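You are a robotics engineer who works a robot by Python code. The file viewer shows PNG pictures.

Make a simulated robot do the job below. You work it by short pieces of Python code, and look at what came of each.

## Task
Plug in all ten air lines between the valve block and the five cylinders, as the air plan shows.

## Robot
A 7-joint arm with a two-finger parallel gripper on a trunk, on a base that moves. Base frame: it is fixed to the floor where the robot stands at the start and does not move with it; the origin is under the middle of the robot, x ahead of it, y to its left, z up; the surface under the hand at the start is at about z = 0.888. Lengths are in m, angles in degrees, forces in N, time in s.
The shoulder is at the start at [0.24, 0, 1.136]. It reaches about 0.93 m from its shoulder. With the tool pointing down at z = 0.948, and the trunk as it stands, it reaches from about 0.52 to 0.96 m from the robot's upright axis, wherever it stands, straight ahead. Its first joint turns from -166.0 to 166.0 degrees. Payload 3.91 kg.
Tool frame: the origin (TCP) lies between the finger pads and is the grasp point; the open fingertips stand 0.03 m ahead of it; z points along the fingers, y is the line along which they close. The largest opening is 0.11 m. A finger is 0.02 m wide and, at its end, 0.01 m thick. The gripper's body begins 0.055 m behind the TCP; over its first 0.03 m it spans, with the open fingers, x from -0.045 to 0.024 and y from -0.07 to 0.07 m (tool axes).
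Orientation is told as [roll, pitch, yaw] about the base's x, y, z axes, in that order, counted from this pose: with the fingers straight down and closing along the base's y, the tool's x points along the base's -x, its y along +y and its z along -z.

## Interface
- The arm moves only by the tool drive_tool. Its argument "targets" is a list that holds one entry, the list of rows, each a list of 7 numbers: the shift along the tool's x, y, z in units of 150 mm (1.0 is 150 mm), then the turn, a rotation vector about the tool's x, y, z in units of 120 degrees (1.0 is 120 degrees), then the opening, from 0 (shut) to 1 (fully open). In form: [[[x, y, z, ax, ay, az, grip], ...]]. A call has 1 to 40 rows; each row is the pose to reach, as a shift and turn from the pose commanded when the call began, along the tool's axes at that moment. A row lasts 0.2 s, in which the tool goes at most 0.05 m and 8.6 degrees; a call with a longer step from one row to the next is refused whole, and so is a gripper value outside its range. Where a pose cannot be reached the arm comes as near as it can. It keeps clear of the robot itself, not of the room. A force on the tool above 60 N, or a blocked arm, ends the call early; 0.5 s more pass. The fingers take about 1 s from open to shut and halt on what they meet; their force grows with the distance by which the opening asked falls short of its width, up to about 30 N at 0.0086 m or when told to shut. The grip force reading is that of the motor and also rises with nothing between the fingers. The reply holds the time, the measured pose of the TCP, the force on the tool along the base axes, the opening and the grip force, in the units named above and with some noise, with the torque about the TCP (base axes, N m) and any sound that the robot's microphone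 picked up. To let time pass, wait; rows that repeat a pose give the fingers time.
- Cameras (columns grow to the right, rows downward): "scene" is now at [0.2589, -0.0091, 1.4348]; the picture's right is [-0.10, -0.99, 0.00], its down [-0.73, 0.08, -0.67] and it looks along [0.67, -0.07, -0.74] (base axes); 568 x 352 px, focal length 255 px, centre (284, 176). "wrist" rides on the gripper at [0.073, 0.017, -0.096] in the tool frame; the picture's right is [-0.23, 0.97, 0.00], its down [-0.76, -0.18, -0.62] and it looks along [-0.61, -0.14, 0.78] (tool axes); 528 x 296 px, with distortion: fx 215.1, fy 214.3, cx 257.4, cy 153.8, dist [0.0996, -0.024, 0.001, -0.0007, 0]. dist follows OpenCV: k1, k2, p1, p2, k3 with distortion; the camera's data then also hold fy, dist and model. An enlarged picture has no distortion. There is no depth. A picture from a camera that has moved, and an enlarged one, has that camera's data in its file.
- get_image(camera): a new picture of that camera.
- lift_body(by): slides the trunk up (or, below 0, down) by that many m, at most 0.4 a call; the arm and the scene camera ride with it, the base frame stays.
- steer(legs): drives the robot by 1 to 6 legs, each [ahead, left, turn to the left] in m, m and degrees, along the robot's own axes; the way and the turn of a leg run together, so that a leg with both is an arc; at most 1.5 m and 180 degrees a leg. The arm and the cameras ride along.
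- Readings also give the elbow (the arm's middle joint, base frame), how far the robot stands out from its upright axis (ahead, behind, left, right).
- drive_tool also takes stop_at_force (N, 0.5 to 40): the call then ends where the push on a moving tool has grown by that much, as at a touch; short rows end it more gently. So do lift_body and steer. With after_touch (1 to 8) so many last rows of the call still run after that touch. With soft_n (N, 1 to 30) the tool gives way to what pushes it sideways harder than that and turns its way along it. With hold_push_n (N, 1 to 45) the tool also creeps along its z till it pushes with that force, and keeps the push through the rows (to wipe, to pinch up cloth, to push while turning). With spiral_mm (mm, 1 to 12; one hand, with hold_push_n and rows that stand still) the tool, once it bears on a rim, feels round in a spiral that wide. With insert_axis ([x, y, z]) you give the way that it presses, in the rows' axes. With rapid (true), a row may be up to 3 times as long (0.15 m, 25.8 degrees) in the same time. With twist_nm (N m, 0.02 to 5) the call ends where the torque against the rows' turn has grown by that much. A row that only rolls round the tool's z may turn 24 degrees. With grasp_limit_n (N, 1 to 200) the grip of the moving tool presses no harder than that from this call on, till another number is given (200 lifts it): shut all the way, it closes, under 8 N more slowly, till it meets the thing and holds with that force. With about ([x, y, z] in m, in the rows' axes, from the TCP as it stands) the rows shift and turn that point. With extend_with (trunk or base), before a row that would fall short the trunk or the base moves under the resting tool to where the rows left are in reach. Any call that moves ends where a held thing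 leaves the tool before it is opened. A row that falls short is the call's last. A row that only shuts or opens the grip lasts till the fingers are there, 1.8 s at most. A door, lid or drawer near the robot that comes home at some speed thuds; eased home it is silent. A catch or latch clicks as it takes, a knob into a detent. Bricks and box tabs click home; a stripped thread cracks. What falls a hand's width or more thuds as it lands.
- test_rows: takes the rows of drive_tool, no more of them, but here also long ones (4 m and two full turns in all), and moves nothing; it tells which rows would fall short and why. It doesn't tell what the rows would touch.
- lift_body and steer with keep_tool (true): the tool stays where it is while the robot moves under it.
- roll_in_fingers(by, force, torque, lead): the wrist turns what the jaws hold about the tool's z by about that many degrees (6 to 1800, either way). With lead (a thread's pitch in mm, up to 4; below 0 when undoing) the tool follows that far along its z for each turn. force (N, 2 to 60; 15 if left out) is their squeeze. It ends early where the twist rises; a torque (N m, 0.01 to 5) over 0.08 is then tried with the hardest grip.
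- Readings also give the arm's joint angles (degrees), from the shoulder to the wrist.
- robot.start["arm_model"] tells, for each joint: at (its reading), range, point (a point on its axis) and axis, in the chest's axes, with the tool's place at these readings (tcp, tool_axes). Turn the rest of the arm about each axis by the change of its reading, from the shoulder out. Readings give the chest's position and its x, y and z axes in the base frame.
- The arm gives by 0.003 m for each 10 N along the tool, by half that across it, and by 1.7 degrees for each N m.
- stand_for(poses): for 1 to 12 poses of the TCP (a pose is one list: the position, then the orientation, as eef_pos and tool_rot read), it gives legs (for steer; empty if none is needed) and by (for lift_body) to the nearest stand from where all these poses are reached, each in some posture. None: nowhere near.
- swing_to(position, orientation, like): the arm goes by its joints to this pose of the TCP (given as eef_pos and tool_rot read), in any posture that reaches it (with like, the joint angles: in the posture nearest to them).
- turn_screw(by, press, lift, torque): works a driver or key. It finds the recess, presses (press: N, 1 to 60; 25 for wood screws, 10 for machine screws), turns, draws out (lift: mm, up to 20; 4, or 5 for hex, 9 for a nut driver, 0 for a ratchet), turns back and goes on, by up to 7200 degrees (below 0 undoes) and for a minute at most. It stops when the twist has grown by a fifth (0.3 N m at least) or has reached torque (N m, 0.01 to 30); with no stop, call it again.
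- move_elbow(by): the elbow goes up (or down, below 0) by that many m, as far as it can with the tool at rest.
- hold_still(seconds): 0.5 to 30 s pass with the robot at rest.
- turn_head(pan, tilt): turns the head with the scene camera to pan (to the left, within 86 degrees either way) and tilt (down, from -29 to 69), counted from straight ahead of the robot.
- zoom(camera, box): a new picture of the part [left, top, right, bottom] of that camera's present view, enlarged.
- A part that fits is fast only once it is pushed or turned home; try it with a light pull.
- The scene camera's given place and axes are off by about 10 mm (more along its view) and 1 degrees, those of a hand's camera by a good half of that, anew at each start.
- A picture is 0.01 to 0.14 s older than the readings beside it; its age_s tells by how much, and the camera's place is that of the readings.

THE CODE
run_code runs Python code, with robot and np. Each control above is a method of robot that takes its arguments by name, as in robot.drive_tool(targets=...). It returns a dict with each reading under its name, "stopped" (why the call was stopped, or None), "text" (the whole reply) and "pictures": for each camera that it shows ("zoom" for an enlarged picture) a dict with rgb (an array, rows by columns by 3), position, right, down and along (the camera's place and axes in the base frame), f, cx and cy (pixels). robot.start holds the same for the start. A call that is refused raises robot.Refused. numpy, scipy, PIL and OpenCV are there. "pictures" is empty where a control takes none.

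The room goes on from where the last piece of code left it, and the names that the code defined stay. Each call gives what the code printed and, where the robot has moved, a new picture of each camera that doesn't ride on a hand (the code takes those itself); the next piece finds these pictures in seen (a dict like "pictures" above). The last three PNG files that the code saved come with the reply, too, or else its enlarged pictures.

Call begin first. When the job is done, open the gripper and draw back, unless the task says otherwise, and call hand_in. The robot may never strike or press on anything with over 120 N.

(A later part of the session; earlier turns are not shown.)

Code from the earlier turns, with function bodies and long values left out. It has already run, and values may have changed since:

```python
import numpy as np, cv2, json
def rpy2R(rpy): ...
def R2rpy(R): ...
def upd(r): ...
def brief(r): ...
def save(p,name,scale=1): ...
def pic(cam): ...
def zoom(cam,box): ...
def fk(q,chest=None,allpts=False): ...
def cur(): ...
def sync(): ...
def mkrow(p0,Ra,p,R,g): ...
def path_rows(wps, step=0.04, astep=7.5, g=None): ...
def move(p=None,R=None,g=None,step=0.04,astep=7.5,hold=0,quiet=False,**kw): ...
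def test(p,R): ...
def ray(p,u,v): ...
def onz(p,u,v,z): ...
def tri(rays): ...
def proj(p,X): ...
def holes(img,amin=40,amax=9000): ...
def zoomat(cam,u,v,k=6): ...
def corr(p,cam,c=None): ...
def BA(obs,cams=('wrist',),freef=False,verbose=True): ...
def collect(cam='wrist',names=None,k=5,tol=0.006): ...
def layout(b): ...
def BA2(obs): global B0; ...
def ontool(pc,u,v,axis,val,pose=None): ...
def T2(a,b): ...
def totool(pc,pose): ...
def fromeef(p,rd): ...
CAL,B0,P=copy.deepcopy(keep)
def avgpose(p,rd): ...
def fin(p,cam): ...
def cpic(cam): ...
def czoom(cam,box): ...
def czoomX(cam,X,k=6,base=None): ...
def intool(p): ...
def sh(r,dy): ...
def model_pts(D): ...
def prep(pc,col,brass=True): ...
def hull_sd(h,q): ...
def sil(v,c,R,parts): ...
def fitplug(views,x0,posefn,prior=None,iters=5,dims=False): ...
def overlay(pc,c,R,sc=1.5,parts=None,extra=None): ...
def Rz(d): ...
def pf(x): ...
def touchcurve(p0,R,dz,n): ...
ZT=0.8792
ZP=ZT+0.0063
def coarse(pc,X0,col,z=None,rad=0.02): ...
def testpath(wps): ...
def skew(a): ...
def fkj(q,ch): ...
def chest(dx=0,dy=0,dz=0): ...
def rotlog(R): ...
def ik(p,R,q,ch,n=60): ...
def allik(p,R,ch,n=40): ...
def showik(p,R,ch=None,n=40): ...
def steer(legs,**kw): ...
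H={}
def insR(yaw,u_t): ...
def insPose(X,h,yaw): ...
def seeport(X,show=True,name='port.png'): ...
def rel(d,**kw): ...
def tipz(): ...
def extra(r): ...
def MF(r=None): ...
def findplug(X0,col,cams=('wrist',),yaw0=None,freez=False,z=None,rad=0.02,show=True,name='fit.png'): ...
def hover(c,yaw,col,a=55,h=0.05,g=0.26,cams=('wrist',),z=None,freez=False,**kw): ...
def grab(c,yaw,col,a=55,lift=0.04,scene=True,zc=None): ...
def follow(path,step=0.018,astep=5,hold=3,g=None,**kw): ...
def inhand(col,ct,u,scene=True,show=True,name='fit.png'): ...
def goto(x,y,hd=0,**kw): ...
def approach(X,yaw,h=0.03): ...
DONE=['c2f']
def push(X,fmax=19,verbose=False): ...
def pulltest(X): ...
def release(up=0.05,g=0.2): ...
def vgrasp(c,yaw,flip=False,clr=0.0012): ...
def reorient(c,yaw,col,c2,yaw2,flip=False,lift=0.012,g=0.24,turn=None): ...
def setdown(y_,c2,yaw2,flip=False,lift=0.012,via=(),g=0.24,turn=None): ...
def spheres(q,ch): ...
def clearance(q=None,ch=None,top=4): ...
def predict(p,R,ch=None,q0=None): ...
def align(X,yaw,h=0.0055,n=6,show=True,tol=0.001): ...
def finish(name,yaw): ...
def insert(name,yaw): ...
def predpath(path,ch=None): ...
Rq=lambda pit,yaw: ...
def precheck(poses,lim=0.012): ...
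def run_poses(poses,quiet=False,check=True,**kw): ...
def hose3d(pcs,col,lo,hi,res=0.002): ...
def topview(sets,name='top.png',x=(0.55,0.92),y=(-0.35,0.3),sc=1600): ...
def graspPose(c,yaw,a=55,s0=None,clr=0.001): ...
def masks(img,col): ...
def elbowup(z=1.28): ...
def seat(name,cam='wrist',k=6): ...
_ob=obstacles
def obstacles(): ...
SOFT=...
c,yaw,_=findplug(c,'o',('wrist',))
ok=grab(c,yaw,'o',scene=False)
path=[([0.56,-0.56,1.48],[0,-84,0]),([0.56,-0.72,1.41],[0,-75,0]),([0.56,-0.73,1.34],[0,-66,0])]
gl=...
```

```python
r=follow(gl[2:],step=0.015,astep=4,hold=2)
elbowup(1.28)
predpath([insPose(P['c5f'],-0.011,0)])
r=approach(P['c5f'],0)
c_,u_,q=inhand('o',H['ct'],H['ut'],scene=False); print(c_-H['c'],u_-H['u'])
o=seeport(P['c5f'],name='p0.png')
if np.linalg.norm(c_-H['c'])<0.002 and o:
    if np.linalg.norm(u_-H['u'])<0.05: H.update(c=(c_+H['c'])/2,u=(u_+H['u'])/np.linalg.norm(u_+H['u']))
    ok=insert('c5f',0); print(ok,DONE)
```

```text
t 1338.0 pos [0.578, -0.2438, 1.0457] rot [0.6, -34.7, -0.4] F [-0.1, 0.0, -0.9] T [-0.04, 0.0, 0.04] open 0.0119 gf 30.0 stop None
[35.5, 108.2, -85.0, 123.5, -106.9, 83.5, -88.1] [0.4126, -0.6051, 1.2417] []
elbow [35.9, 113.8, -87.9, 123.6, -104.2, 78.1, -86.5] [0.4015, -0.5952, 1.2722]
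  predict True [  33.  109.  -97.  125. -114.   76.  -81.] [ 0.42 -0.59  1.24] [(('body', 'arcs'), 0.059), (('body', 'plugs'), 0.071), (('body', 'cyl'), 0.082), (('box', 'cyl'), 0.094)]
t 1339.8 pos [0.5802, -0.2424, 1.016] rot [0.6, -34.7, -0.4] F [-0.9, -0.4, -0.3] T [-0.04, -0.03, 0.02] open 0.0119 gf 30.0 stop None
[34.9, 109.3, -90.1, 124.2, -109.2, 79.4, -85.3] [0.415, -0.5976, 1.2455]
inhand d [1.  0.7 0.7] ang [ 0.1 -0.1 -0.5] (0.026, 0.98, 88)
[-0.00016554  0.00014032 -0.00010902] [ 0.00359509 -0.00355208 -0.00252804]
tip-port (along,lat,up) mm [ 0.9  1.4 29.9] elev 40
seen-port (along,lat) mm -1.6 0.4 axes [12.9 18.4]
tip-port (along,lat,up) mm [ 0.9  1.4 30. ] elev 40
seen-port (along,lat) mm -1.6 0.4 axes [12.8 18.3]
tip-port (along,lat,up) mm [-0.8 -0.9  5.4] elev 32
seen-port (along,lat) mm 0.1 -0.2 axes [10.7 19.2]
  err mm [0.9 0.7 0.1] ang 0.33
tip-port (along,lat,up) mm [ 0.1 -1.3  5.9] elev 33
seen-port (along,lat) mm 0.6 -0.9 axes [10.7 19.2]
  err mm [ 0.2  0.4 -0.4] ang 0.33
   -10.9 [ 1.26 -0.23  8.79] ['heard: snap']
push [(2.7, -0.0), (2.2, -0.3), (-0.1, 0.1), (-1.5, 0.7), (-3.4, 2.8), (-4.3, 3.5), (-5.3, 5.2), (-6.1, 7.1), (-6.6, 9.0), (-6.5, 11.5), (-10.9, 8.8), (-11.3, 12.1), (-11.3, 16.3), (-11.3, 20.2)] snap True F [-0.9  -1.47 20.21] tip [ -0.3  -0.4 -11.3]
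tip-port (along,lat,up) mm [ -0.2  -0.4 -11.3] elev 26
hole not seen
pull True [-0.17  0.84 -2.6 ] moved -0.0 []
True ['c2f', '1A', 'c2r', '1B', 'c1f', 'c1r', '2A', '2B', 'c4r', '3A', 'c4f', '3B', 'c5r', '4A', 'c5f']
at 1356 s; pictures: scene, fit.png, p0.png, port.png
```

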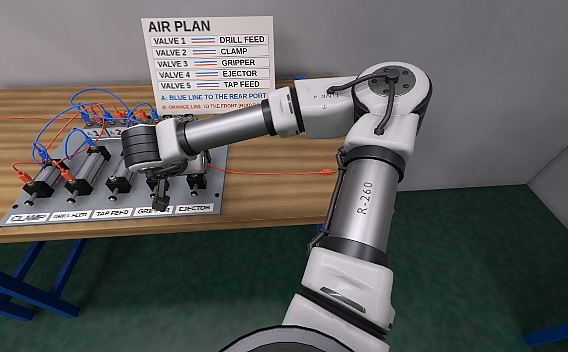

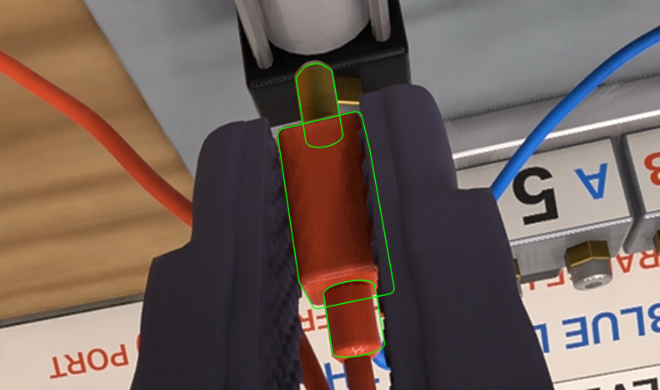

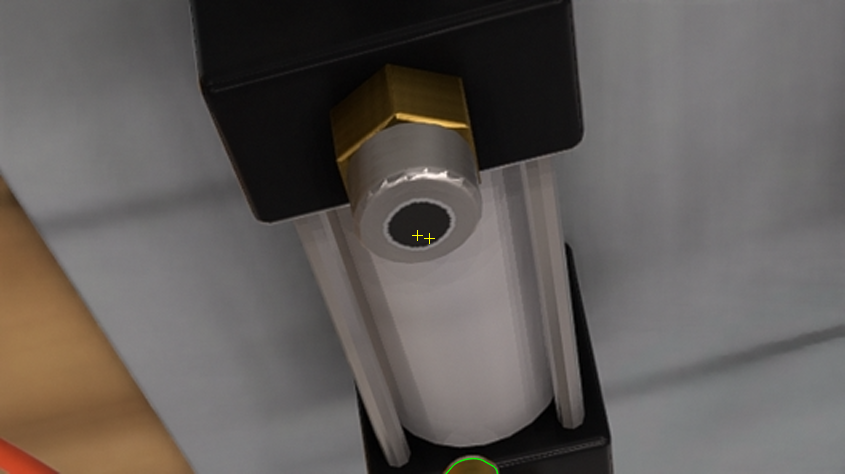

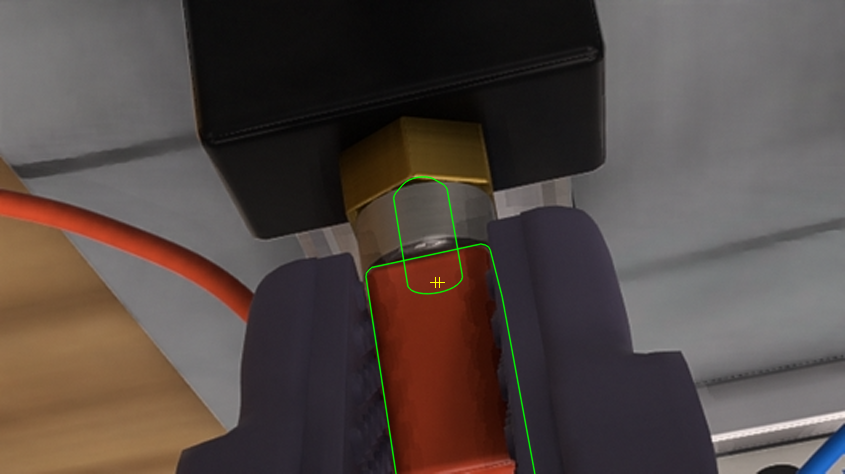

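```python
r=release()
sync(); r=follow([([0.53,-0.30,1.16],[0,-15,0]),([0.57,-0.40,1.22],[0,10,-30])],step=0.025,astep=7,hold=2,g=0.26)
pc=cpic('scene'); save(pc,'a.png',2)
X=onz(pc,327,171.5,ZP); c,yaw,Rp=findplug(X,'o',('scene',)); print(c,yaw)
p,R,ct,u=graspPose(c,yaw)
x0,y0=c[0],c[1]
pth=[([x0-0.03,y0+0.11,1.22],[0,15,-60]),([x0,y0+0.05,1.2],[0,20,-150]),([x0,y0+0.03,1.15],[0,25,130]),([x0,y0+0.02,1.08],[0,40,95])]
predpath(pth+[(p+[0,0,0.05],R),(p,R)])
sync(); r=follow(pth,step=0.03,astep=8,hold=2,g=0.26)
elbowup(1.3)
c,yaw=hover(c,yaw,'o',step=0.02)
print(c,yaw,clearance())
```

```text
t 1361.5 pos [0.5325, -0.243, 1.044] rot [0.3, -34.6, -0.1] F [-0.2, -0.2, 0.2] T [-0.02, -0.04, 0.02] open 0.022 gf 0.0 stop None
t 1364.5 pos [0.5729, -0.4014, 1.2199] rot [0.0, 10.1, -29.9] F [-0.7, -0.7, 0.0] T [-0.01, 0.01, 0.02] open 0.0288 gf 0.0 stop None
[46.1, 111.8, -66.8, 86.7, -56.7, 114.2, -96.1] [0.3678, -0.6475, 1.2721] []
plug [ 617.7 -595.8  885.9  -93.3    0.     0.2] (0.043, 0.9, 221)
[ 0.61768207 -0.59583817  0.88592935] -93.27872579014638
  predict True [ 56. 111. -68.  83. -54. 111. -79.] [ 0.33 -0.69  1.27] [(('body', 'arcs'), 0.341), (('body', 'plugs'), 0.363), (('cam', 'arcs'), 0.365), (('body', 'card'), 0.369)]
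  predict True [ 74. 121. -76.  95. -56.  79.  -3.] [ 0.23 -0.72  1.32] [(('body', 'arcs'), 0.35), (('body', 'table'), 0.362), (('body', 'plugs'), 0.37), (('cam', 'card'), 0.374)]
  predict True [ 68. 124. -83. 104. -80.  87.  89.] [ 0.26 -0.7   1.33] [(('body', 'table'), 0.31), (('body', 'arcs'), 0.313), (('box', 'arcs'), 0.317), (('body', 'plugs'), 0.332)]
  predict True [  54.  123. -100.  103.  -90.  100.  129.] [ 0.33 -0.66  1.32] [(('body', 'table'), 0.23), (('wrist', 'arcs'), 0.236), (('flange', 'arcs'), 0.254), (('flange', 'table'), 0.257)]
  predict True [  40.  113. -119.  101. -101.  105.  147.] [ 0.4  -0.63  1.25] [(('body', 'table'), 0.092), (('flange', 'table'), 0.108), (('wrist', 'arcs'), 0.115), (('wrist', 'table'), 0.126)]
  predict True [  38.  108. -123.   99. -104.  104.  150.] [ 0.41 -0.63  1.21] [(('body', 'table'), 0.042), (('flange', 'table'), 0.058), (('wrist', 'table'), 0.076), (('wrist', 'arcs'), 0.104)]
t 1371.8 pos [0.6171, -0.5767, 1.0824] rot [-0.6, 40.1, 94.7] F [0.4, -0.6, 0.4] T [-0.01, 0.01, 0.02] open 0.0288 gf 0.0 stop None
[55.0, 114.8, -92.7, 103.6, -97.1, 108.1, 128.6] [0.3321, -0.6804, 1.2739] []
elbow [54.4, 120.5, -97.4, 103.5, -92.5, 102.4, 129.0] [0.3265, -0.6648, 1.3054]
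t 1374.6 pos [0.6187, -0.5793, 0.9543] rot [0.4, 55.3, 87.0] F [-1.3, -0.5, -0.8] T [-0.04, 0.0, 0.01] open 0.0288 gf 0.1 stop None
[41.5, 109.1, -115.5, 100.3, -104.6, 109.2, 146.0] [0.3946, -0.6349, 1.2293]
plug [ 616.6 -595.8  886.3  -93.2   -2.4    0.1] (0.078, 0.97, 203)
[ 0.61657999 -0.59578163  0.88627679] -93.22938550162246 [(('body', 'table'), 0.09), (('flange', 'table'), 0.107), (('wrist', 'arcs'), 0.112), (('wrist', 'plugs'), 0.124)]
at 1375 s; pictures: scene, a.png, fit.png
```

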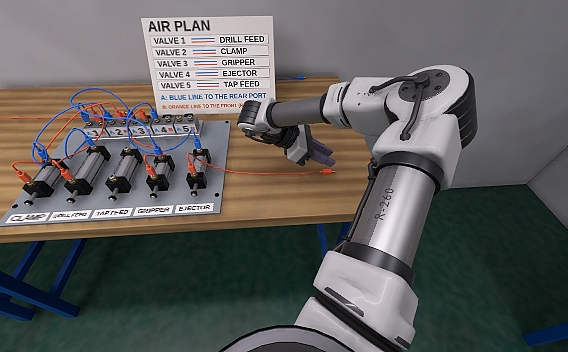

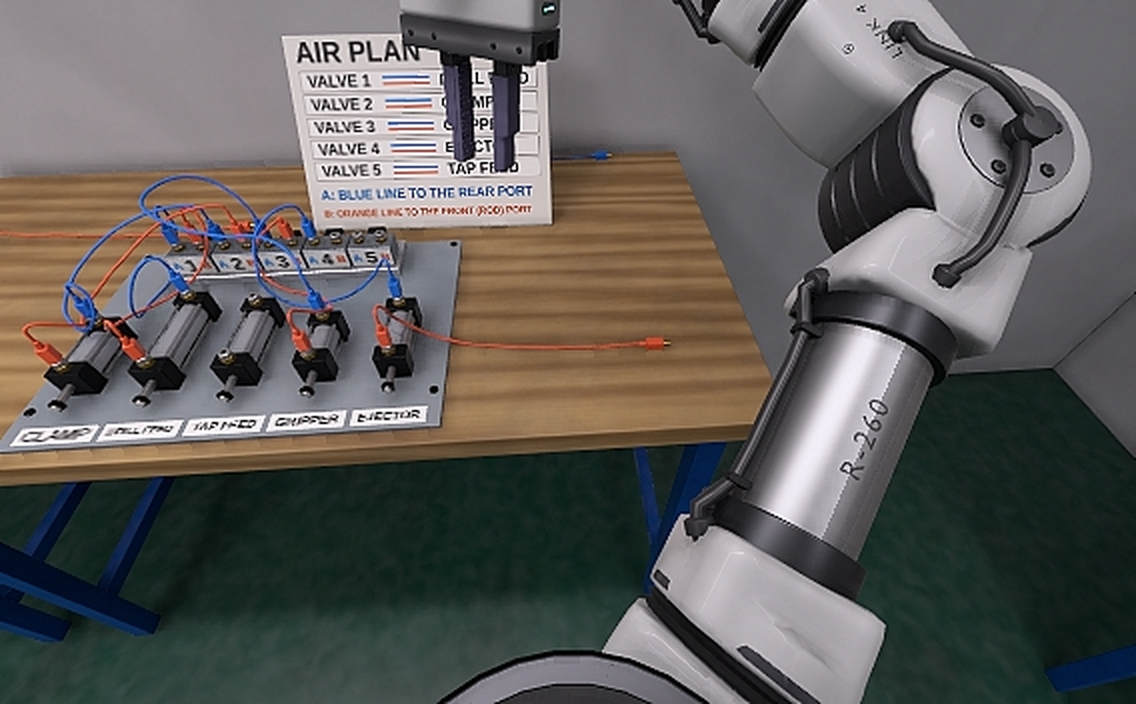

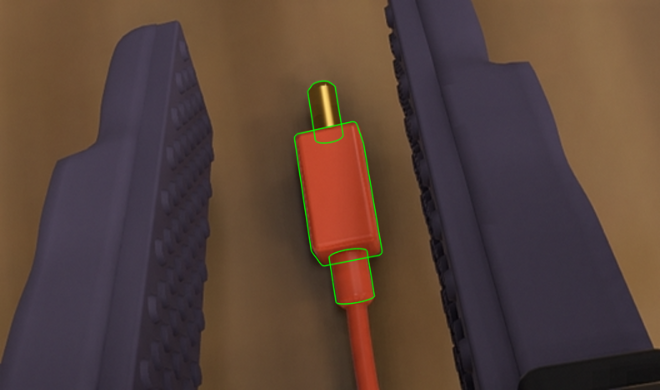

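```python
ok=grab(c,yaw,'o',scene=False); print(ok,H)
pth=[([0.63,-0.52,1.04],[0,25,87]),([0.69,-0.40,1.14],[0,-10,85]),([0.78,-0.26,1.17],[0,-30,82]),insPose(P['4B'],0.08,82),insPose(P['4B'],0.03,82),insPose(P['4B'],-0.011,82)]
predpath(pth[:2]); print()
predpath(pth[1:],ch=chest(0.055,0.25))
if ok:
    sync(); r=follow(pth[:2],step=0.018,astep=5,hold=1)
    r=goto(-0.07,-0.19,keep_tool=True); sync(); elbowup(1.3)
    r=follow(pth[2:4],step=0.015,astep=5,hold=2)
    save(cpic('scene'),'a.png',2)
```

```text
t 1376.9 pos [0.6176, -0.5795, 0.906] rot [0.0, 54.9, 87.0] F [-0.6, 0.0, 0.2] T [-0.04, 0.02, 0.01] open 0.0288 gf 0.1 stop None
  at [ 0.1 -0.5  0.4]
t 1378.3 pos [0.6177, -0.5795, 0.9059] rot [0.0, 54.9, 87.0] F [-0.1, -0.6, 0.0] T [-0.04, 0.01, 0.0] open 0.0117 gf 30.2 stop None
t 1379.4 pos [0.6193, -0.5795, 0.9489] rot [-0.1, 54.8, 86.9] F [0.9, -0.1, -0.3] T [0.07, -0.04, 0.0] open 0.0117 gf 29.6 stop None
inhand d [0.1 0.4 0.1] ang [-0.2 -0.4 -0.1] (0.021, 1.0, 88)
True {'c': array([-0.00671478,  0.00035485,  0.02546502]), 'u': array([ 0.56820879, -0.00214101,  0.82288164]), 'col': 'o', 'ct': array([-0.00680565,  0.        ,  0.02532174]), 'ut': array([0.57357644, 0.        , 0.81915204])}
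  predict True [ 50. 111. -94.  98. -86. 103. 138.] [ 0.36 -0.67  1.25] [(('body', 'table'), 0.2), (('box', 'arcs'), 0.213), (('wrist', 'arcs'), 0.223), (('box', 'plugs'), 0.225)]
  predict True [ 40. 107. -77.  76. -69.  99. 136.] [ 0.4  -0.63  1.24] [(('box', 'arcs'), 0.228), (('body', 'arcs'), 0.236), (('box', 'plugs'), 0.253), (('body', 'card'), 0.255)]

  predict True [ 66. 107. -78.  75. -66. 102. 110.] [ 0.34 -0.48  1.24] [(('box', 'arcs'), 0.228), (('body', 'arcs'), 0.235), (('box', 'plugs'), 0.253), (('body', 'card'), 0.255)]
  predict True [ 48. 104. -75.  60. -57.  96. 119.] [ 0.43 -0.41  1.22] [(('body', 'card'), 0.186), (('body', 'arcs'), 0.204), (('body', 'plugs'), 0.232), (('flange', 'card'), 0.236)]
  predict True [ 38.  96. -79.  61. -61.  83. 123.] [ 0.47 -0.38  1.17] [(('body', 'arcs'), 0.117), (('body', 'card'), 0.118), (('cam', 'arcs'), 0.128), (('box', 'arcs'), 0.13)]
  predict True [ 39.  92. -81.  64. -63.  80. 122.] [ 0.47 -0.38  1.14] [(('box', 'arcs'), 0.088), (('body', 'arcs'), 0.089), (('cam', 'arcs'), 0.097), (('body', 'valve'), 0.104)]
  predict True [ 40.  89. -83.  65. -65.  77. 121.] [ 0.47 -0.39  1.12] [(('box', 'arcs'), 0.061), (('body', 'valve'), 0.063), (('body', 'arcs'), 0.072), (('box', 'plugs'), 0.079)]
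t 1383.2 pos [0.6897, -0.399, 1.136] rot [0.2, -10.0, 85.2] F [-0.1, 0.0, -0.9] T [0.0, 0.04, 0.0] open 0.0117 gf 30.3 stop None
[40.4, 107.1, -78.3, 76.5, -68.2, 97.9, 135.9] [0.3964, -0.6281, 1.2356] []
t 1388.8 pos [0.6907, -0.3987, 1.1358] rot [0.1, -9.8, 84.9] F [0.5, 0.1, 0.0] T [0.01, 0.02, 0.01] open 0.0117 gf 29.9 stop None
[-0.0661, -0.1883, 0.4] [0.0734, -0.1896, 1.1252]
elbow [66.8, 120.1, -94.7, 76.5, -50.1, 90.5, 104.7] [0.3289, -0.4648, 1.3022]
t 1394.9 pos [0.8259, -0.1536, 1.0727] rot [-0.3, -34.6, 82.2] F [0.9, -0.3, -0.1] T [-0.01, -0.01, 0.01] open 0.0117 gf 29.8 stop None
[38.9, 100.4, -87.3, 62.3, -52.8, 78.5, 121.0] [0.4709, -0.3843, 1.1915] []
at 1395 s; pictures: scene, fit.png, a.png
```

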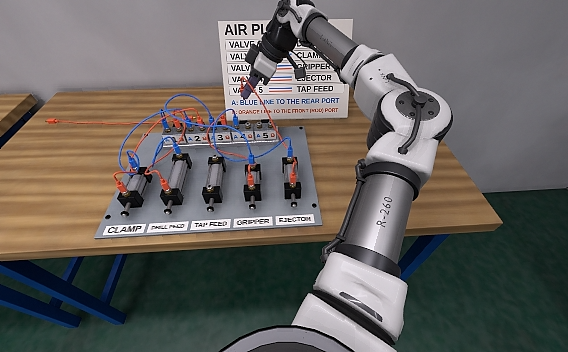

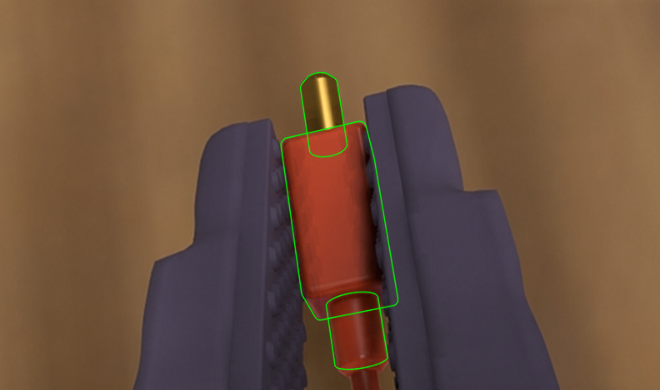

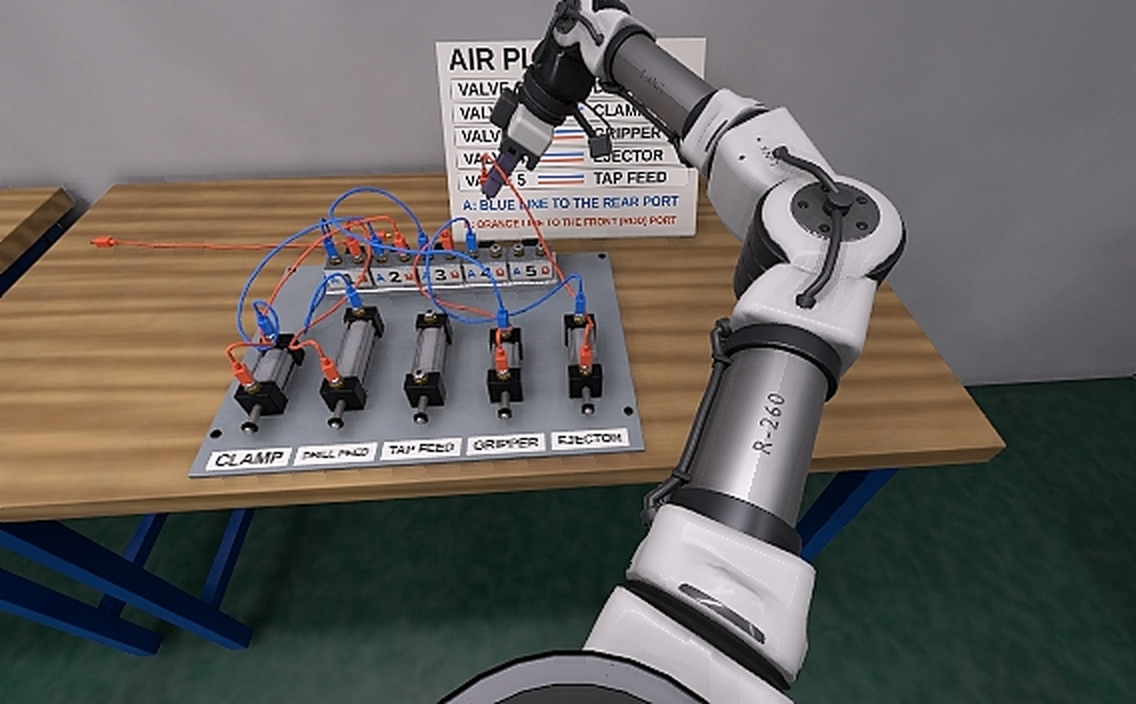

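```python
r=approach(P['4B'],82)
c_,u_,q=inhand('o',H['ct'],H['ut'],scene=False); print(c_-H['c'],u_-H['u'])
o=seeport(P['4B'],name='p0.png')
if np.linalg.norm(c_-H['c'])<0.002 and o:
    if np.linalg.norm(u_-H['u'])<0.05: H.update(c=(c_+H['c'])/2,u=(u_+H['u'])/np.linalg.norm(u_+H['u']))
    ok=insert('4B',82); print(ok,DONE)
```

```text
t 1396.4 pos [0.8295, -0.1527, 1.0254] rot [0.4, -34.5, 81.8] F [-0.5, -0.9, 0.6] T [0.0, 0.0, -0.02] open 0.0117 gf 30.1 stop None
[39.2, 96.8, -89.5, 63.8, -54.4, 75.3, 119.9] [0.4709, -0.3859, 1.169]
inhand d [0.1 0.6 0.2] ang [-0.1 -1.6 -0.7] (0.047, 0.88, 85)
[0.00000256 0.00026163 0.00003518] [-0.01749062 -0.01076166  0.01170989]
tip-port (along,lat,up) mm [ 1.  -2.2 32.5] elev 40
seen-port (along,lat) mm 0.3 -1.0 axes [12.7 19.1]
tip-port (along,lat,up) mm [ 1.3 -2.1 32.4] elev 40
seen-port (along,lat) mm 0.3 -1.0 axes [12.7 19.1]
tip-port (along,lat,up) mm [ 1.  -0.1  4.4] elev 32
seen-port (along,lat) mm -0.2 -0.1 axes [10.6 20. ]
  err mm [-0.3 -1.   1.1] ang 0.49
tip-port (along,lat,up) mm [ 1.1 -0.1  4.6] elev 32
seen-port (along,lat) mm -0.7 -0.1 axes [10.5 20. ]
  err mm [-0.3 -1.4  0.9] ang 0.49
tip-port (along,lat,up) mm [-0.9  1.   6.2] elev 32
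seen-port (along,lat) mm 1.0 0.1 axes [10.5 19.8]
  err mm [ 1.1  1.2 -0.7] ang 0.49
tip-port (along,lat,up) mm [0.6 0.4 3.9] elev 32
seen-port (along,lat) mm -2.1 0.4 axes [10.6 19.9]
  err mm [-0.4 -1.6  1.6] ang 0.49
tip-port (along,lat,up) mm [-0.8  0.3  4.7] elev 32
seen-port (along,lat) mm -1.2 0.5 axes [10.4 20. ]
  err mm [-0.2  0.3  0.8] ang 0.61
   -10.8 [-0.03  1.29  8.98] ['heard: snap']
push [(4.2, -0.6), (1.5, 0.0), (-0.9, -0.0), (-2.5, 0.5), (-3.9, 2.1), (-3.8, 3.6), (-6.5, 5.1), (-6.8, 6.4), (-6.0, 9.0), (-8.0, 10.6), (-10.8, 9.0), (-11.3, 10.0), (-11.2, 13.5), (-11.3, 17.0), (-11.2, 20.2)] snap True F [-0.21  1.31 20.22] tip [ -0.9  -0.2 -11.2]
tip-port (along,lat,up) mm [ -0.4   0.8 -11.2] elev 26
hole not seen
pull True [-1.18 -0.39 -5.05] moved 0.1 []
True ['c2f', '1A', 'c2r', '1B', 'c1f', 'c1r', '2A', '2B', 'c4r', '3A', 'c4f', '3B', 'c5r', '4A', 'c5f', '4B']
at 1418 s; pictures: scene, fit.png, p0.png, port.png
```

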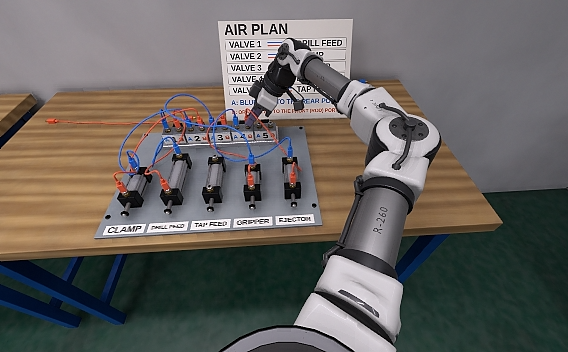

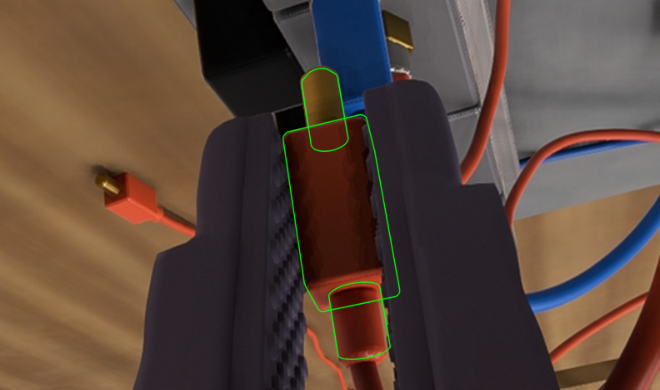

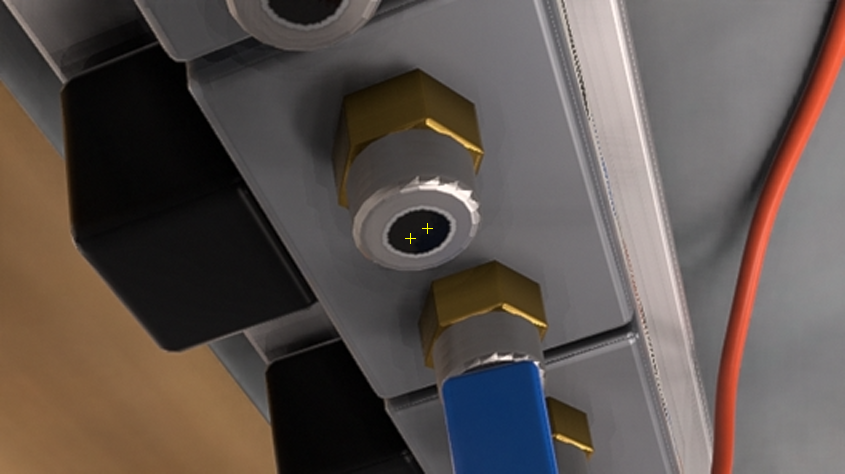

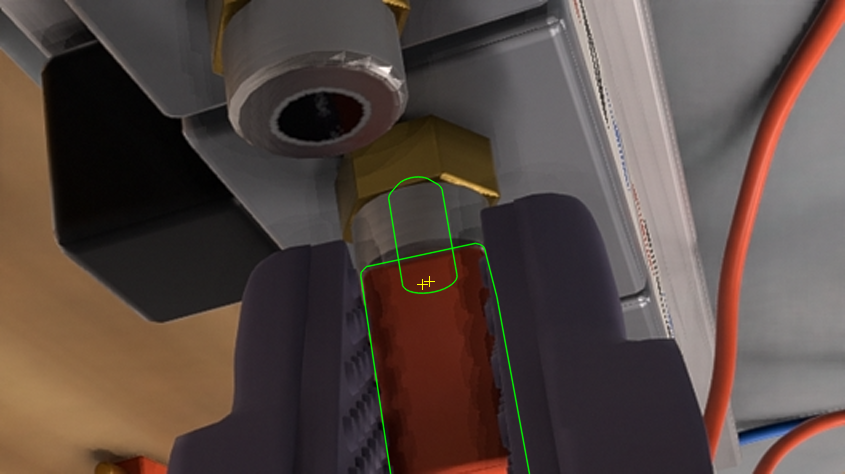

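```python
r=release()
sync(); r=follow([([0.80,-0.24,1.16],[0,-25,85]),([0.72,-0.25,1.25],[0,5,90])],step=0.02,astep=7,hold=2)
save(czoomX('scene',np.array([0.74,-0.08,0.96]),2.4),'a.png',2); save(cpic('wrist'),'c.png',2)
```

```text
t 1424.1 pos [0.822, -0.1968, 1.0534] rot [0.6, -34.0, 81.7] F [-0.4, 0.4, 1.0] T [0.02, 0.0, -0.03] open 0.0218 gf 0.0 stop None
t 1427.1 pos [0.7196, -0.2523, 1.2491] rot [-0.2, 4.5, 89.9] F [-0.4, -0.6, 0.2] T [-0.01, -0.02, 0.03] open 0.0218 gf 0.1 stop None
[44.8, 124.0, -83.9, 66.9, -64.1, 109.4, 117.5] [0.4094, -0.3736, 1.3278] []
at 1427 s; pictures: scene, a.png, c.png
```

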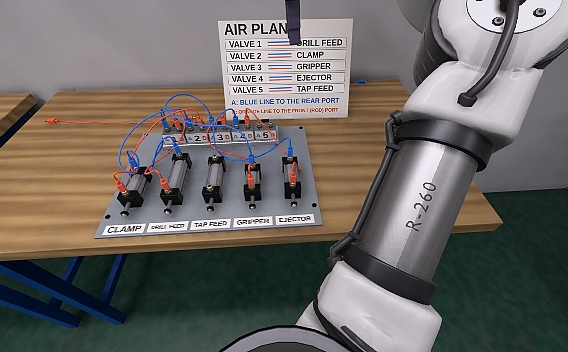

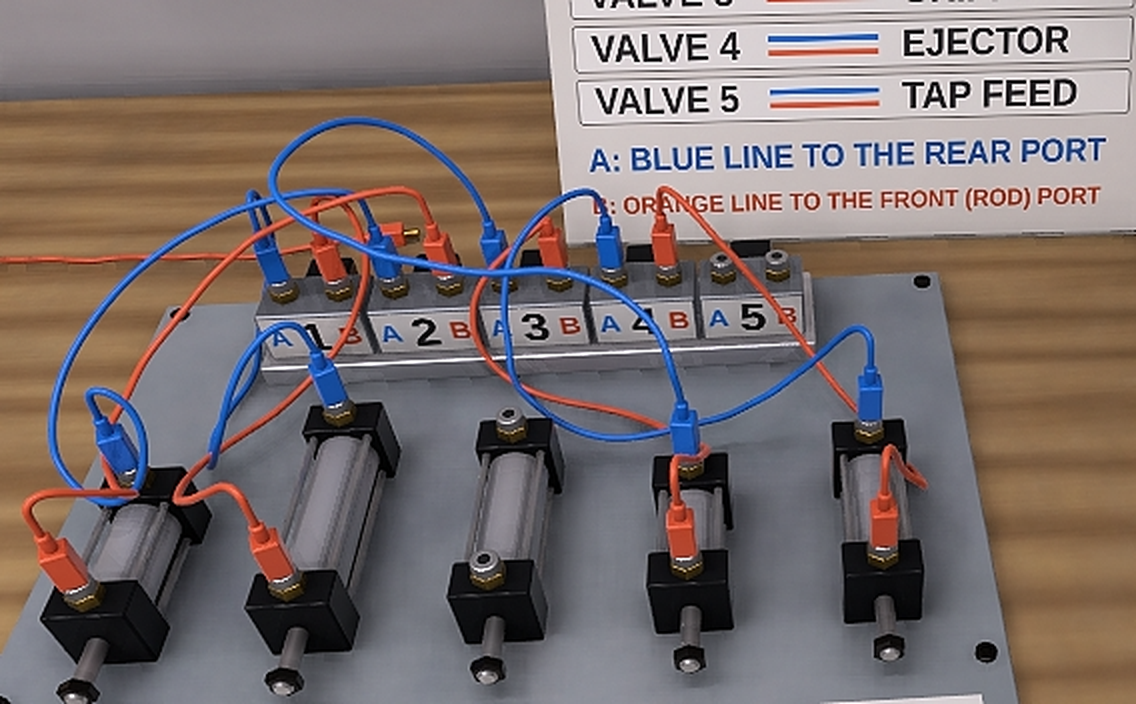

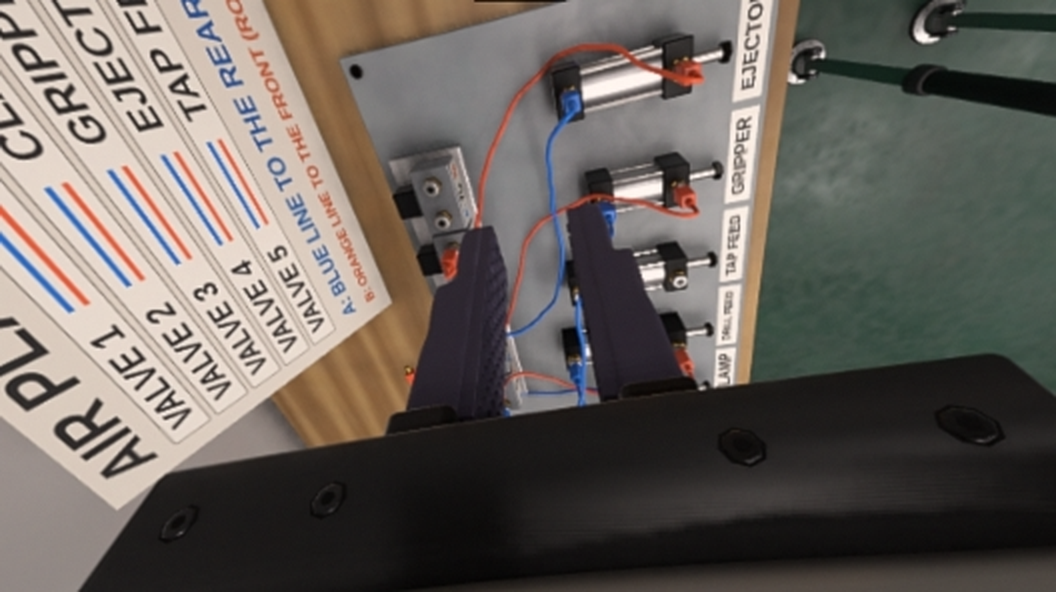

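```python
SOFT += [np.array([0.82,-0.135,1.02]),np.array([0.79,-0.18,0.98]),np.array([0.74,-0.25,0.95]),np.array([0.62,-0.255,1.0])]
am=robot.start['arm_model']
print([ (j['range']) for j in (am['joints'] if 'joints' in am else am.values()) if isinstance(j,dict)] if isinstance(am,dict) else am)
sync(); r=follow([([0.68,-0.25,1.28],[0,5,150]),([0.66,-0.22,1.30],[0,0,-120])],step=0.03,astep=8,hold=1,g=0.26)
r=goto(-0.05,-0.75); sync()
pc=cpic('scene'); save(pc,'a.png',2); print(cur()[0])
save(czoomX('scene',np.array([1.12,-0.55,0.9]),4),'b.png',2)
```

```text
[]
  precheck: IK doubtful at 19 [ 50. 124. -70.  73. -60. 115. -23.]
t 1432.5 pos [0.6606, -0.2189, 1.2975] rot [0.0, -0.1, -120.1] F [-0.2, -0.3, 0.7] T [0.01, 0.01, 0.0] open 0.0291 gf 0.0 stop None
[49.1, 123.2, -69.7, 73.8, -60.5, 115.7, -22.4] [0.3914, -0.39, 1.3275] []
t 1437.5 pos [0.6694, -0.8027, 1.2974] rot [0.0, -0.2, -120.9] F [0.4, 0.3, 0.2] T [0.0, 0.03, 0.02] open 0.0291 gf 0.0 stop None
[-0.0551, -0.7616, -0.5] [0.0828, -0.7631, 1.1241]
[ 0.6694 -0.8027  1.2974]
at 1438 s; pictures: scene, a.png, b.png
```

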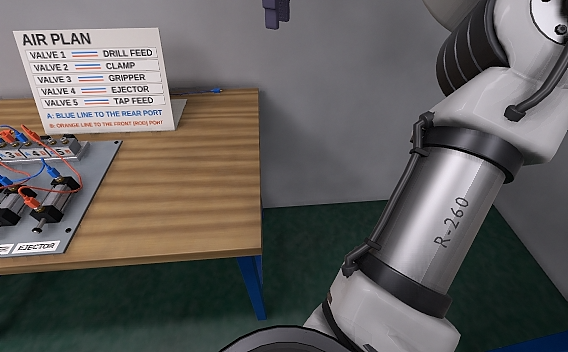

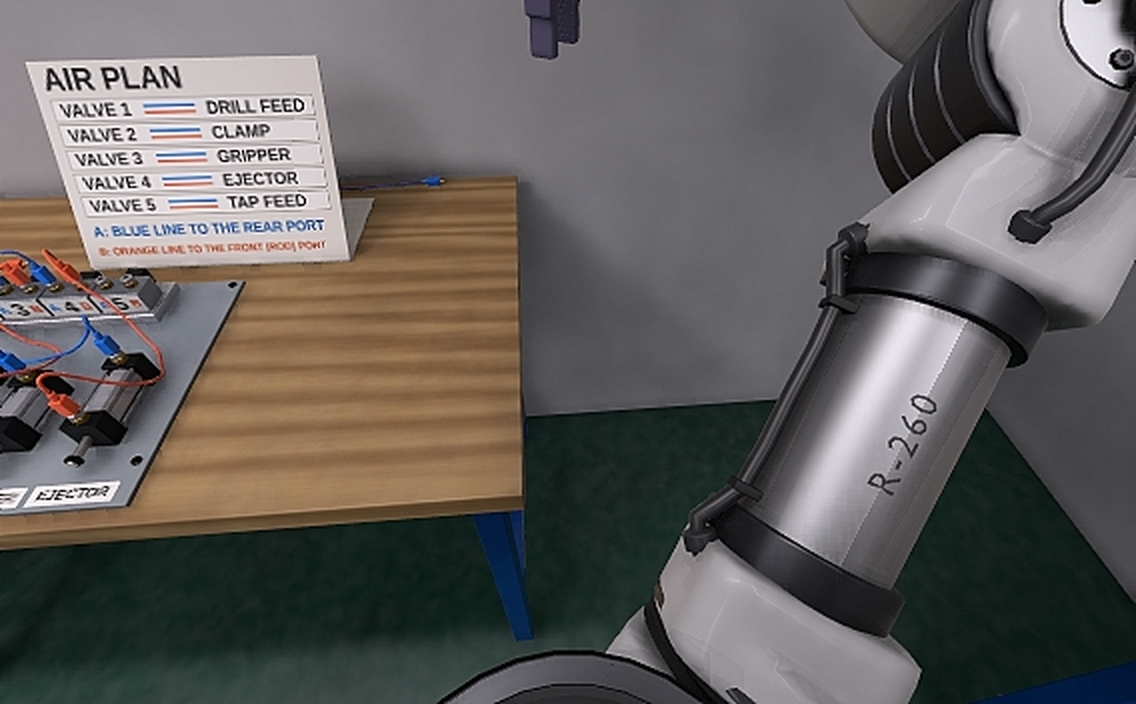

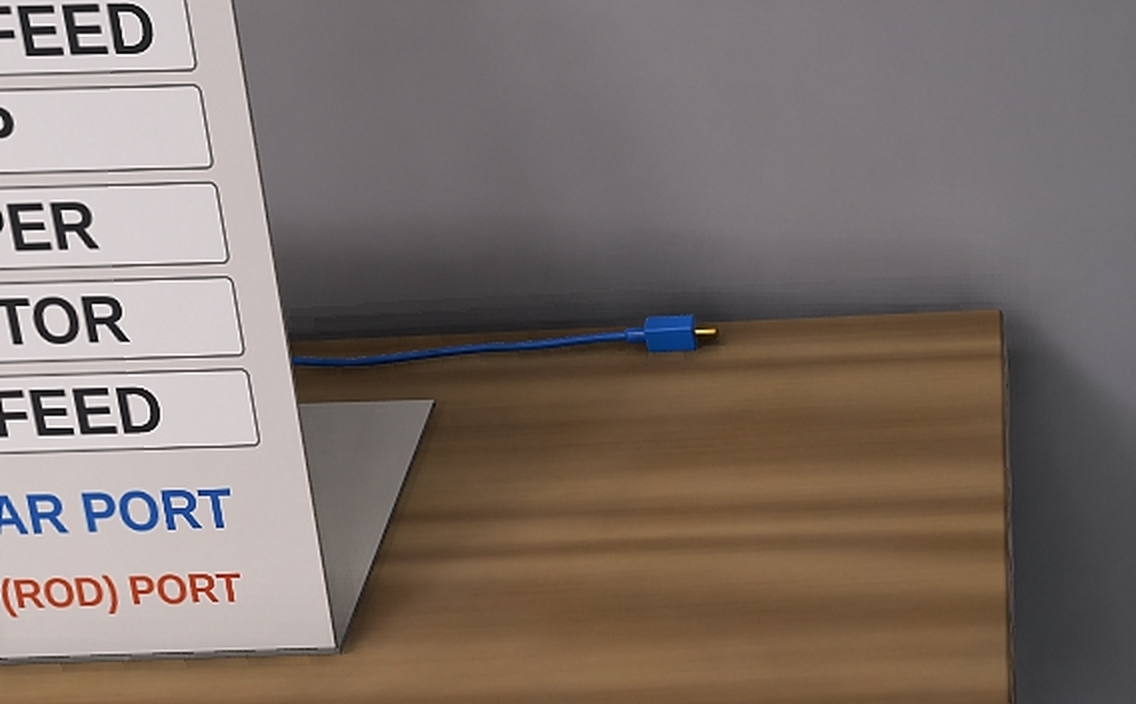

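```python
print(am.keys() if isinstance(am,dict) else am)
for k in am: 
    if k not in('tcp','tool_axes'): print(k,am[k])
for n,(u,v,z) in dict(wall1=(265,207.5,0),wall2=(385,200,0),rwall1=(495,205,0),rwall2=(566,299,0),backR=(258.5,88.5,ZT),frontR=(261.5,247.5,ZT),foot=(186.5,99.5,ZT),cardR=(174.5,130.5,ZT),plug=(216.5,90.5,ZP),leg=(262,319,0),bl=(490,350,0.05)).items(): print(n,onz(pc,u,v,z).round(3))
c,yaw,Rp=findplug(onz(pc,216.5,90.5,ZP),'b',('scene',)); print(c,yaw)
```

```text
dict_keys(['at', 'range', 'point', 'axis', 'slides', 'tcp', 'tool_axes'])
at [33.92, 108.96, -65.46, 107.32, -63.66, 106.14, -98.67]
range [[-164.0, 164.0], [-66.0, 124.0], [-147.0, 147.0], [2.0, 147.0], [-164.0, 164.0], [-115.0, 115.0], [-172.0, 172.0]]
point [[0.1, 0.0, 0.1], [0.1, 0.0, 0.0], [0.1848, -0.057, 0.0351], [0.3965, -0.1607, 0.1308], [0.4437, -0.0604, 0.178], [0.4789, 0.1721, 0.2461], [0.479, 0.1721, 0.1761]]
axis [[0.0, 0.0, -1.0], [-0.5581, -0.8298, 0.0], [0.7847, -0.5278, 0.325], [-0.4771, -0.1796, 0.8603], [0.1441, 0.9496, 0.2782], [-0.9886, 0.1503, -0.001], [0.0011, 0.0001, -1.0]]
slides [False, False, False, False, False, False, False]
wall1 [ 1.197 -0.731  0.   ]
wall2 [ 1.171 -1.55  -0.   ]
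rwall1 [ 1.053 -2.266  0.   ]
rwall2 [ 0.462 -2.247  0.   ]
backR [ 1.168 -0.758  0.879]
frontR [ 0.477 -0.74   0.879]
foot [ 1.118 -0.479  0.879]
cardR [ 0.928 -0.468  0.879]
plug [ 1.161 -0.592  0.886]
leg [ 0.532 -0.681  0.   ]
bl [ 0.293 -1.686  0.05 ]
plug [1159.  -592.9  885.8  -92.6    0.5   -0. ] (0.054, 0.88, 218)
[ 1.15898627 -0.59288345  0.88579297] -92.64765036144394
at 1438 s; pictures: fit.png
```

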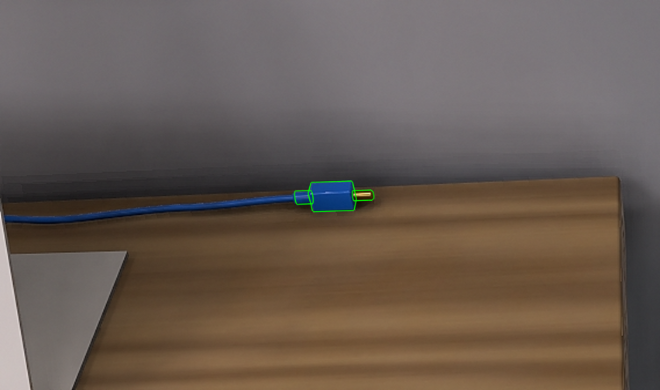

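```python
WALL=np.array([[1.197+0.03*(y+0.73),y,z] for y in np.arange(-1.0,-0.3,0.02) for z in np.arange(0.88,1.62,0.02)])
def obstacles():
    O=_ob(); O['arcs']=np.vstack([O['arcs']]+SOFT); O['wall']=WALL; return O
sync(); r=follow([([0.68,-0.78,1.25],[0,-10,-60]),([0.74,-0.76,1.18],[0,-30,0])],step=0.03,astep=8,hold=1,g=0.0)
r=goto(0.11,-0.68); sync(); elbowup(1.28)
Rk=rpy2R([0,-35,0]); Lt=np.array([0.01,0,0.03])
tcpL=lambda L,R=Rk: np.array(L,float)-R@Lt
pth=[([1.0,-0.62,1.06],Rk),(tcpL([1.13,-0.595,0.93]),Rk),(tcpL([1.171,-0.590,ZT+0.004]),Rk),(tcpL([1.10,-0.590,ZT+0.004]),Rk)]
predpath(pth)
r=follow(pth[:2],step=0.02,astep=5,hold=3)
save(cpic('wrist'),'c.png',2)
c,yaw,Rp=findplug(c,'b',('wrist',)); print(c,yaw)
```

```text
t 1441.8 pos [0.7416, -0.7607, 1.1797] rot [0.1, -30.1, -0.2] F [-0.1, 0.6, -0.4] T [0.02, -0.02, 0.01] open 0.0 gf 23.1 stop None
[51.9, 105.6, -67.5, 101.1, -93.4, 89.6, -128.8] [0.4178, -1.0171, 1.2342] []
t 1443.6 pos [0.9077, -0.6726, 1.1791] rot [0.2, -30.0, 0.4] F [0.5, -0.3, -0.1] T [0.0, 0.0, -0.03] open 0.0 gf 23.2 stop None
[0.1113, -0.6856, -0.1] [0.2484, -0.6829, 1.1229]
elbow [54.9, 113.5, -73.4, 101.1, -86.6, 81.3, -128.8] [0.5657, -0.93, 1.2744]
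  predict True [  41.  105.  -89.   93. -104.   69. -123.] [ 0.63 -0.88  1.22] [(('body', 'card'), 0.076), (('box', 'card'), 0.123), (('flange', 'card'), 0.124), (('wrist', 'card'), 0.137)]
  predict True [  22.   94.  -96.   59. -107.   60. -136.] [ 0.7  -0.78  1.15] [(('body', 'card'), 0.043), (('wrist', 'card'), 0.05), (('flange', 'card'), 0.072), (('box', 'wall'), 0.075)]
  predict True [  12.   88.  -96.   39. -105.   54. -147.] [ 0.71 -0.72  1.11] [(('box', 'wall'), 0.035), (('wrist', 'card'), 0.045), (('body', 'card'), 0.046), (('body', 'wall'), 0.053)]
  predict True [  26.   92. -100.   69. -112.   58. -127.] [ 0.69 -0.81  1.13] [(('body', 'card'), 0.043), (('wrist', 'card'), 0.046), (('cam', 'table'), 0.055), (('body', 'table'), 0.067)]
t 1448.4 pos [1.1213, -0.5959, 0.961] rot [-0.2, -34.9, 0.2] F [0.7, 1.0, 0.4] T [0.02, 0.02, -0.03] open 0.0 gf 23.7 stop None
[21.8, 92.9, -94.1, 59.6, -108.9, 61.2, -136.2] [0.6958, -0.7877, 1.1386] []
plug [1158.  -593.   886.   -91.7   -0.    -0. ] (0.05, 0.97, 212)
[ 1.15796053 -0.59296431  0.88599595] -91.74153237432375
at 1448 s; pictures: scene, c.png, fit.png
```

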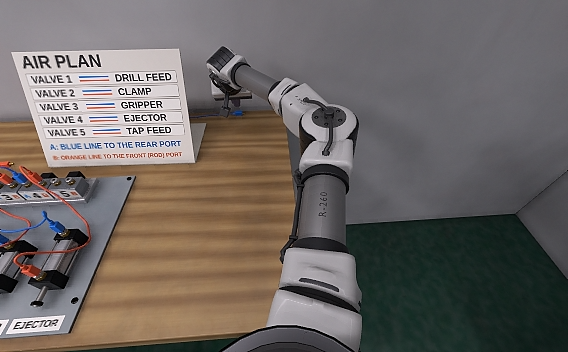

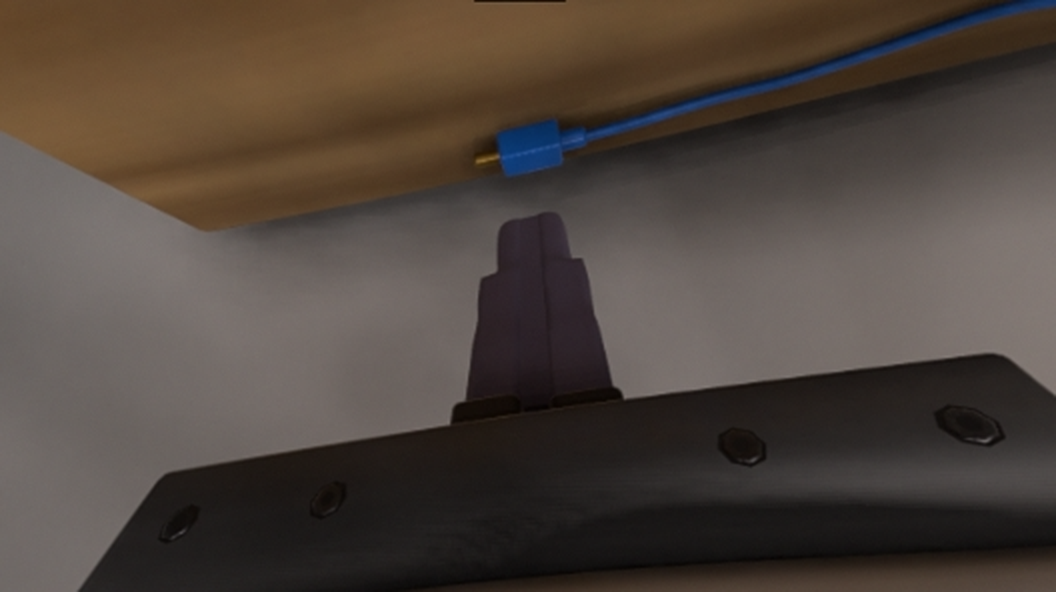

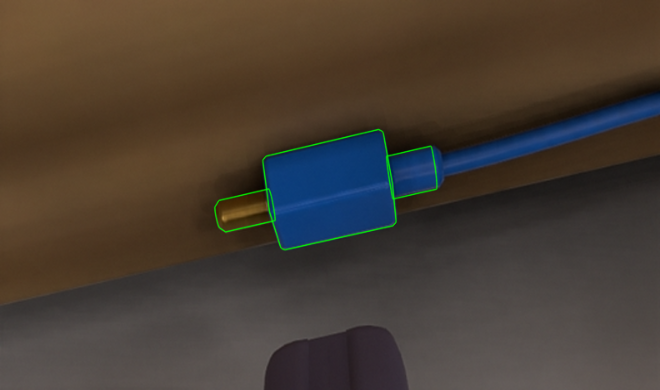

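```python
pw=cpic('wrist'); print('edge',onz(pw,215,94,ZT),onz(pw,330,72.5,ZT),onz(pw,101,115,ZT))
sync(); r=follow([(tcpL([1.155,-0.591,ZT+0.030]),Rk),(tcpL([1.173,-0.591,ZT+0.024]),Rk)],step=0.005,hold=2,stop_at_force=3)
p_,R_=cur(); print('L',p_+R_@Lt)
save(czoomX('wrist',c,3),'a.png',1.5)
if not r['stopped']:
    sync(); r=move(tcpL([1.172,-0.591,ZT+0.005]),Rk,step=0.003,stop_at_force=3,hold=2)
    p_,R_=cur(); print('L',p_+R_@Lt)
    save(czoomX('wrist',c,3),'b.png',1.5)
```

```text
edge [ 1.17855216 -0.64298255  0.8792    ] [ 1.18697901 -0.53763603  0.8792    ] [ 1.1738253  -0.75530349  0.8792    ]
t 1451.2 pos [1.162, -0.5913, 0.9335] rot [0.2, -34.9, -0.1] F [0.3, -0.2, -0.5] T [0.0, -0.03, 0.0] open 0.0 gf 23.5 stop None
[12.0, 89.3, -93.0, 39.3, -105.9, 56.9, -147.2] [0.7111, -0.7246, 1.1183] []
L [ 1.17096292 -0.59121092  0.90317413]
t 1453.2 pos [1.1643, -0.5904, 0.9155] rot [0.2, -34.9, -0.1] F [0.4, 0.5, 0.6] T [-0.01, -0.02, -0.02] open 0.0 gf 23.4 stop None
L [ 1.17326292 -0.59031092  0.88517413]
at 1453 s; pictures: scene, a.png, b.png
```

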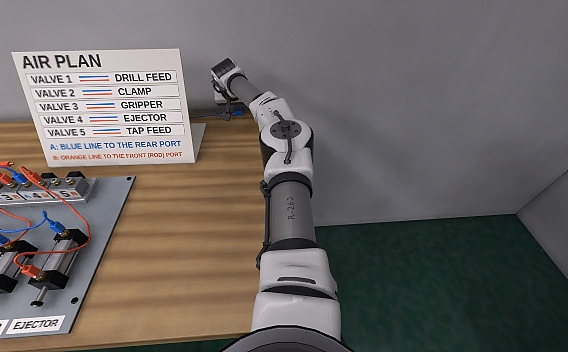

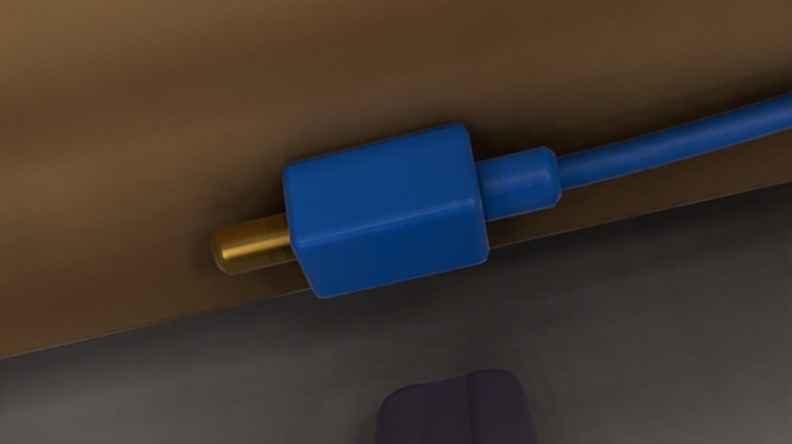

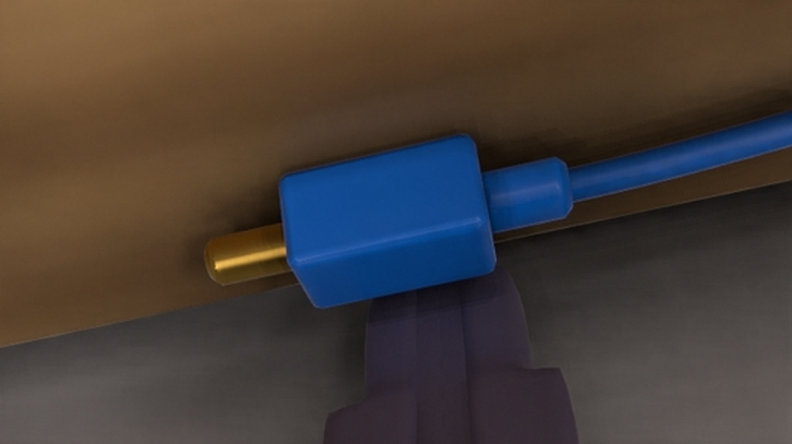

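```python
sync(); r=move(tcpL([1.140,-0.591,ZT+0.004]),Rk,step=0.003,stop_at_force=4,hold=2)
save(cpic('wrist'),'a.png',1.5)
c,yaw,Rp=findplug(np.array([1.126,-0.592,ZP]),'b',('wrist',)); print(c,yaw)
```

```text
t 1456.2 pos [1.1315, -0.5916, 0.9141] rot [-0.1, -35.3, 0.0] F [1.1, -0.2, 2.9] T [0.04, -0.02, -0.01] open 0.0 gf 23.8 stop None
plug [1127.4 -590.7  885.6 -103.9   -0.1   -0.1] (0.011, 0.97, 193)
[ 1.12736127 -0.59070801  0.88560139] -103.8999826398657
at 1456 s; pictures: scene, a.png, fit.png
```

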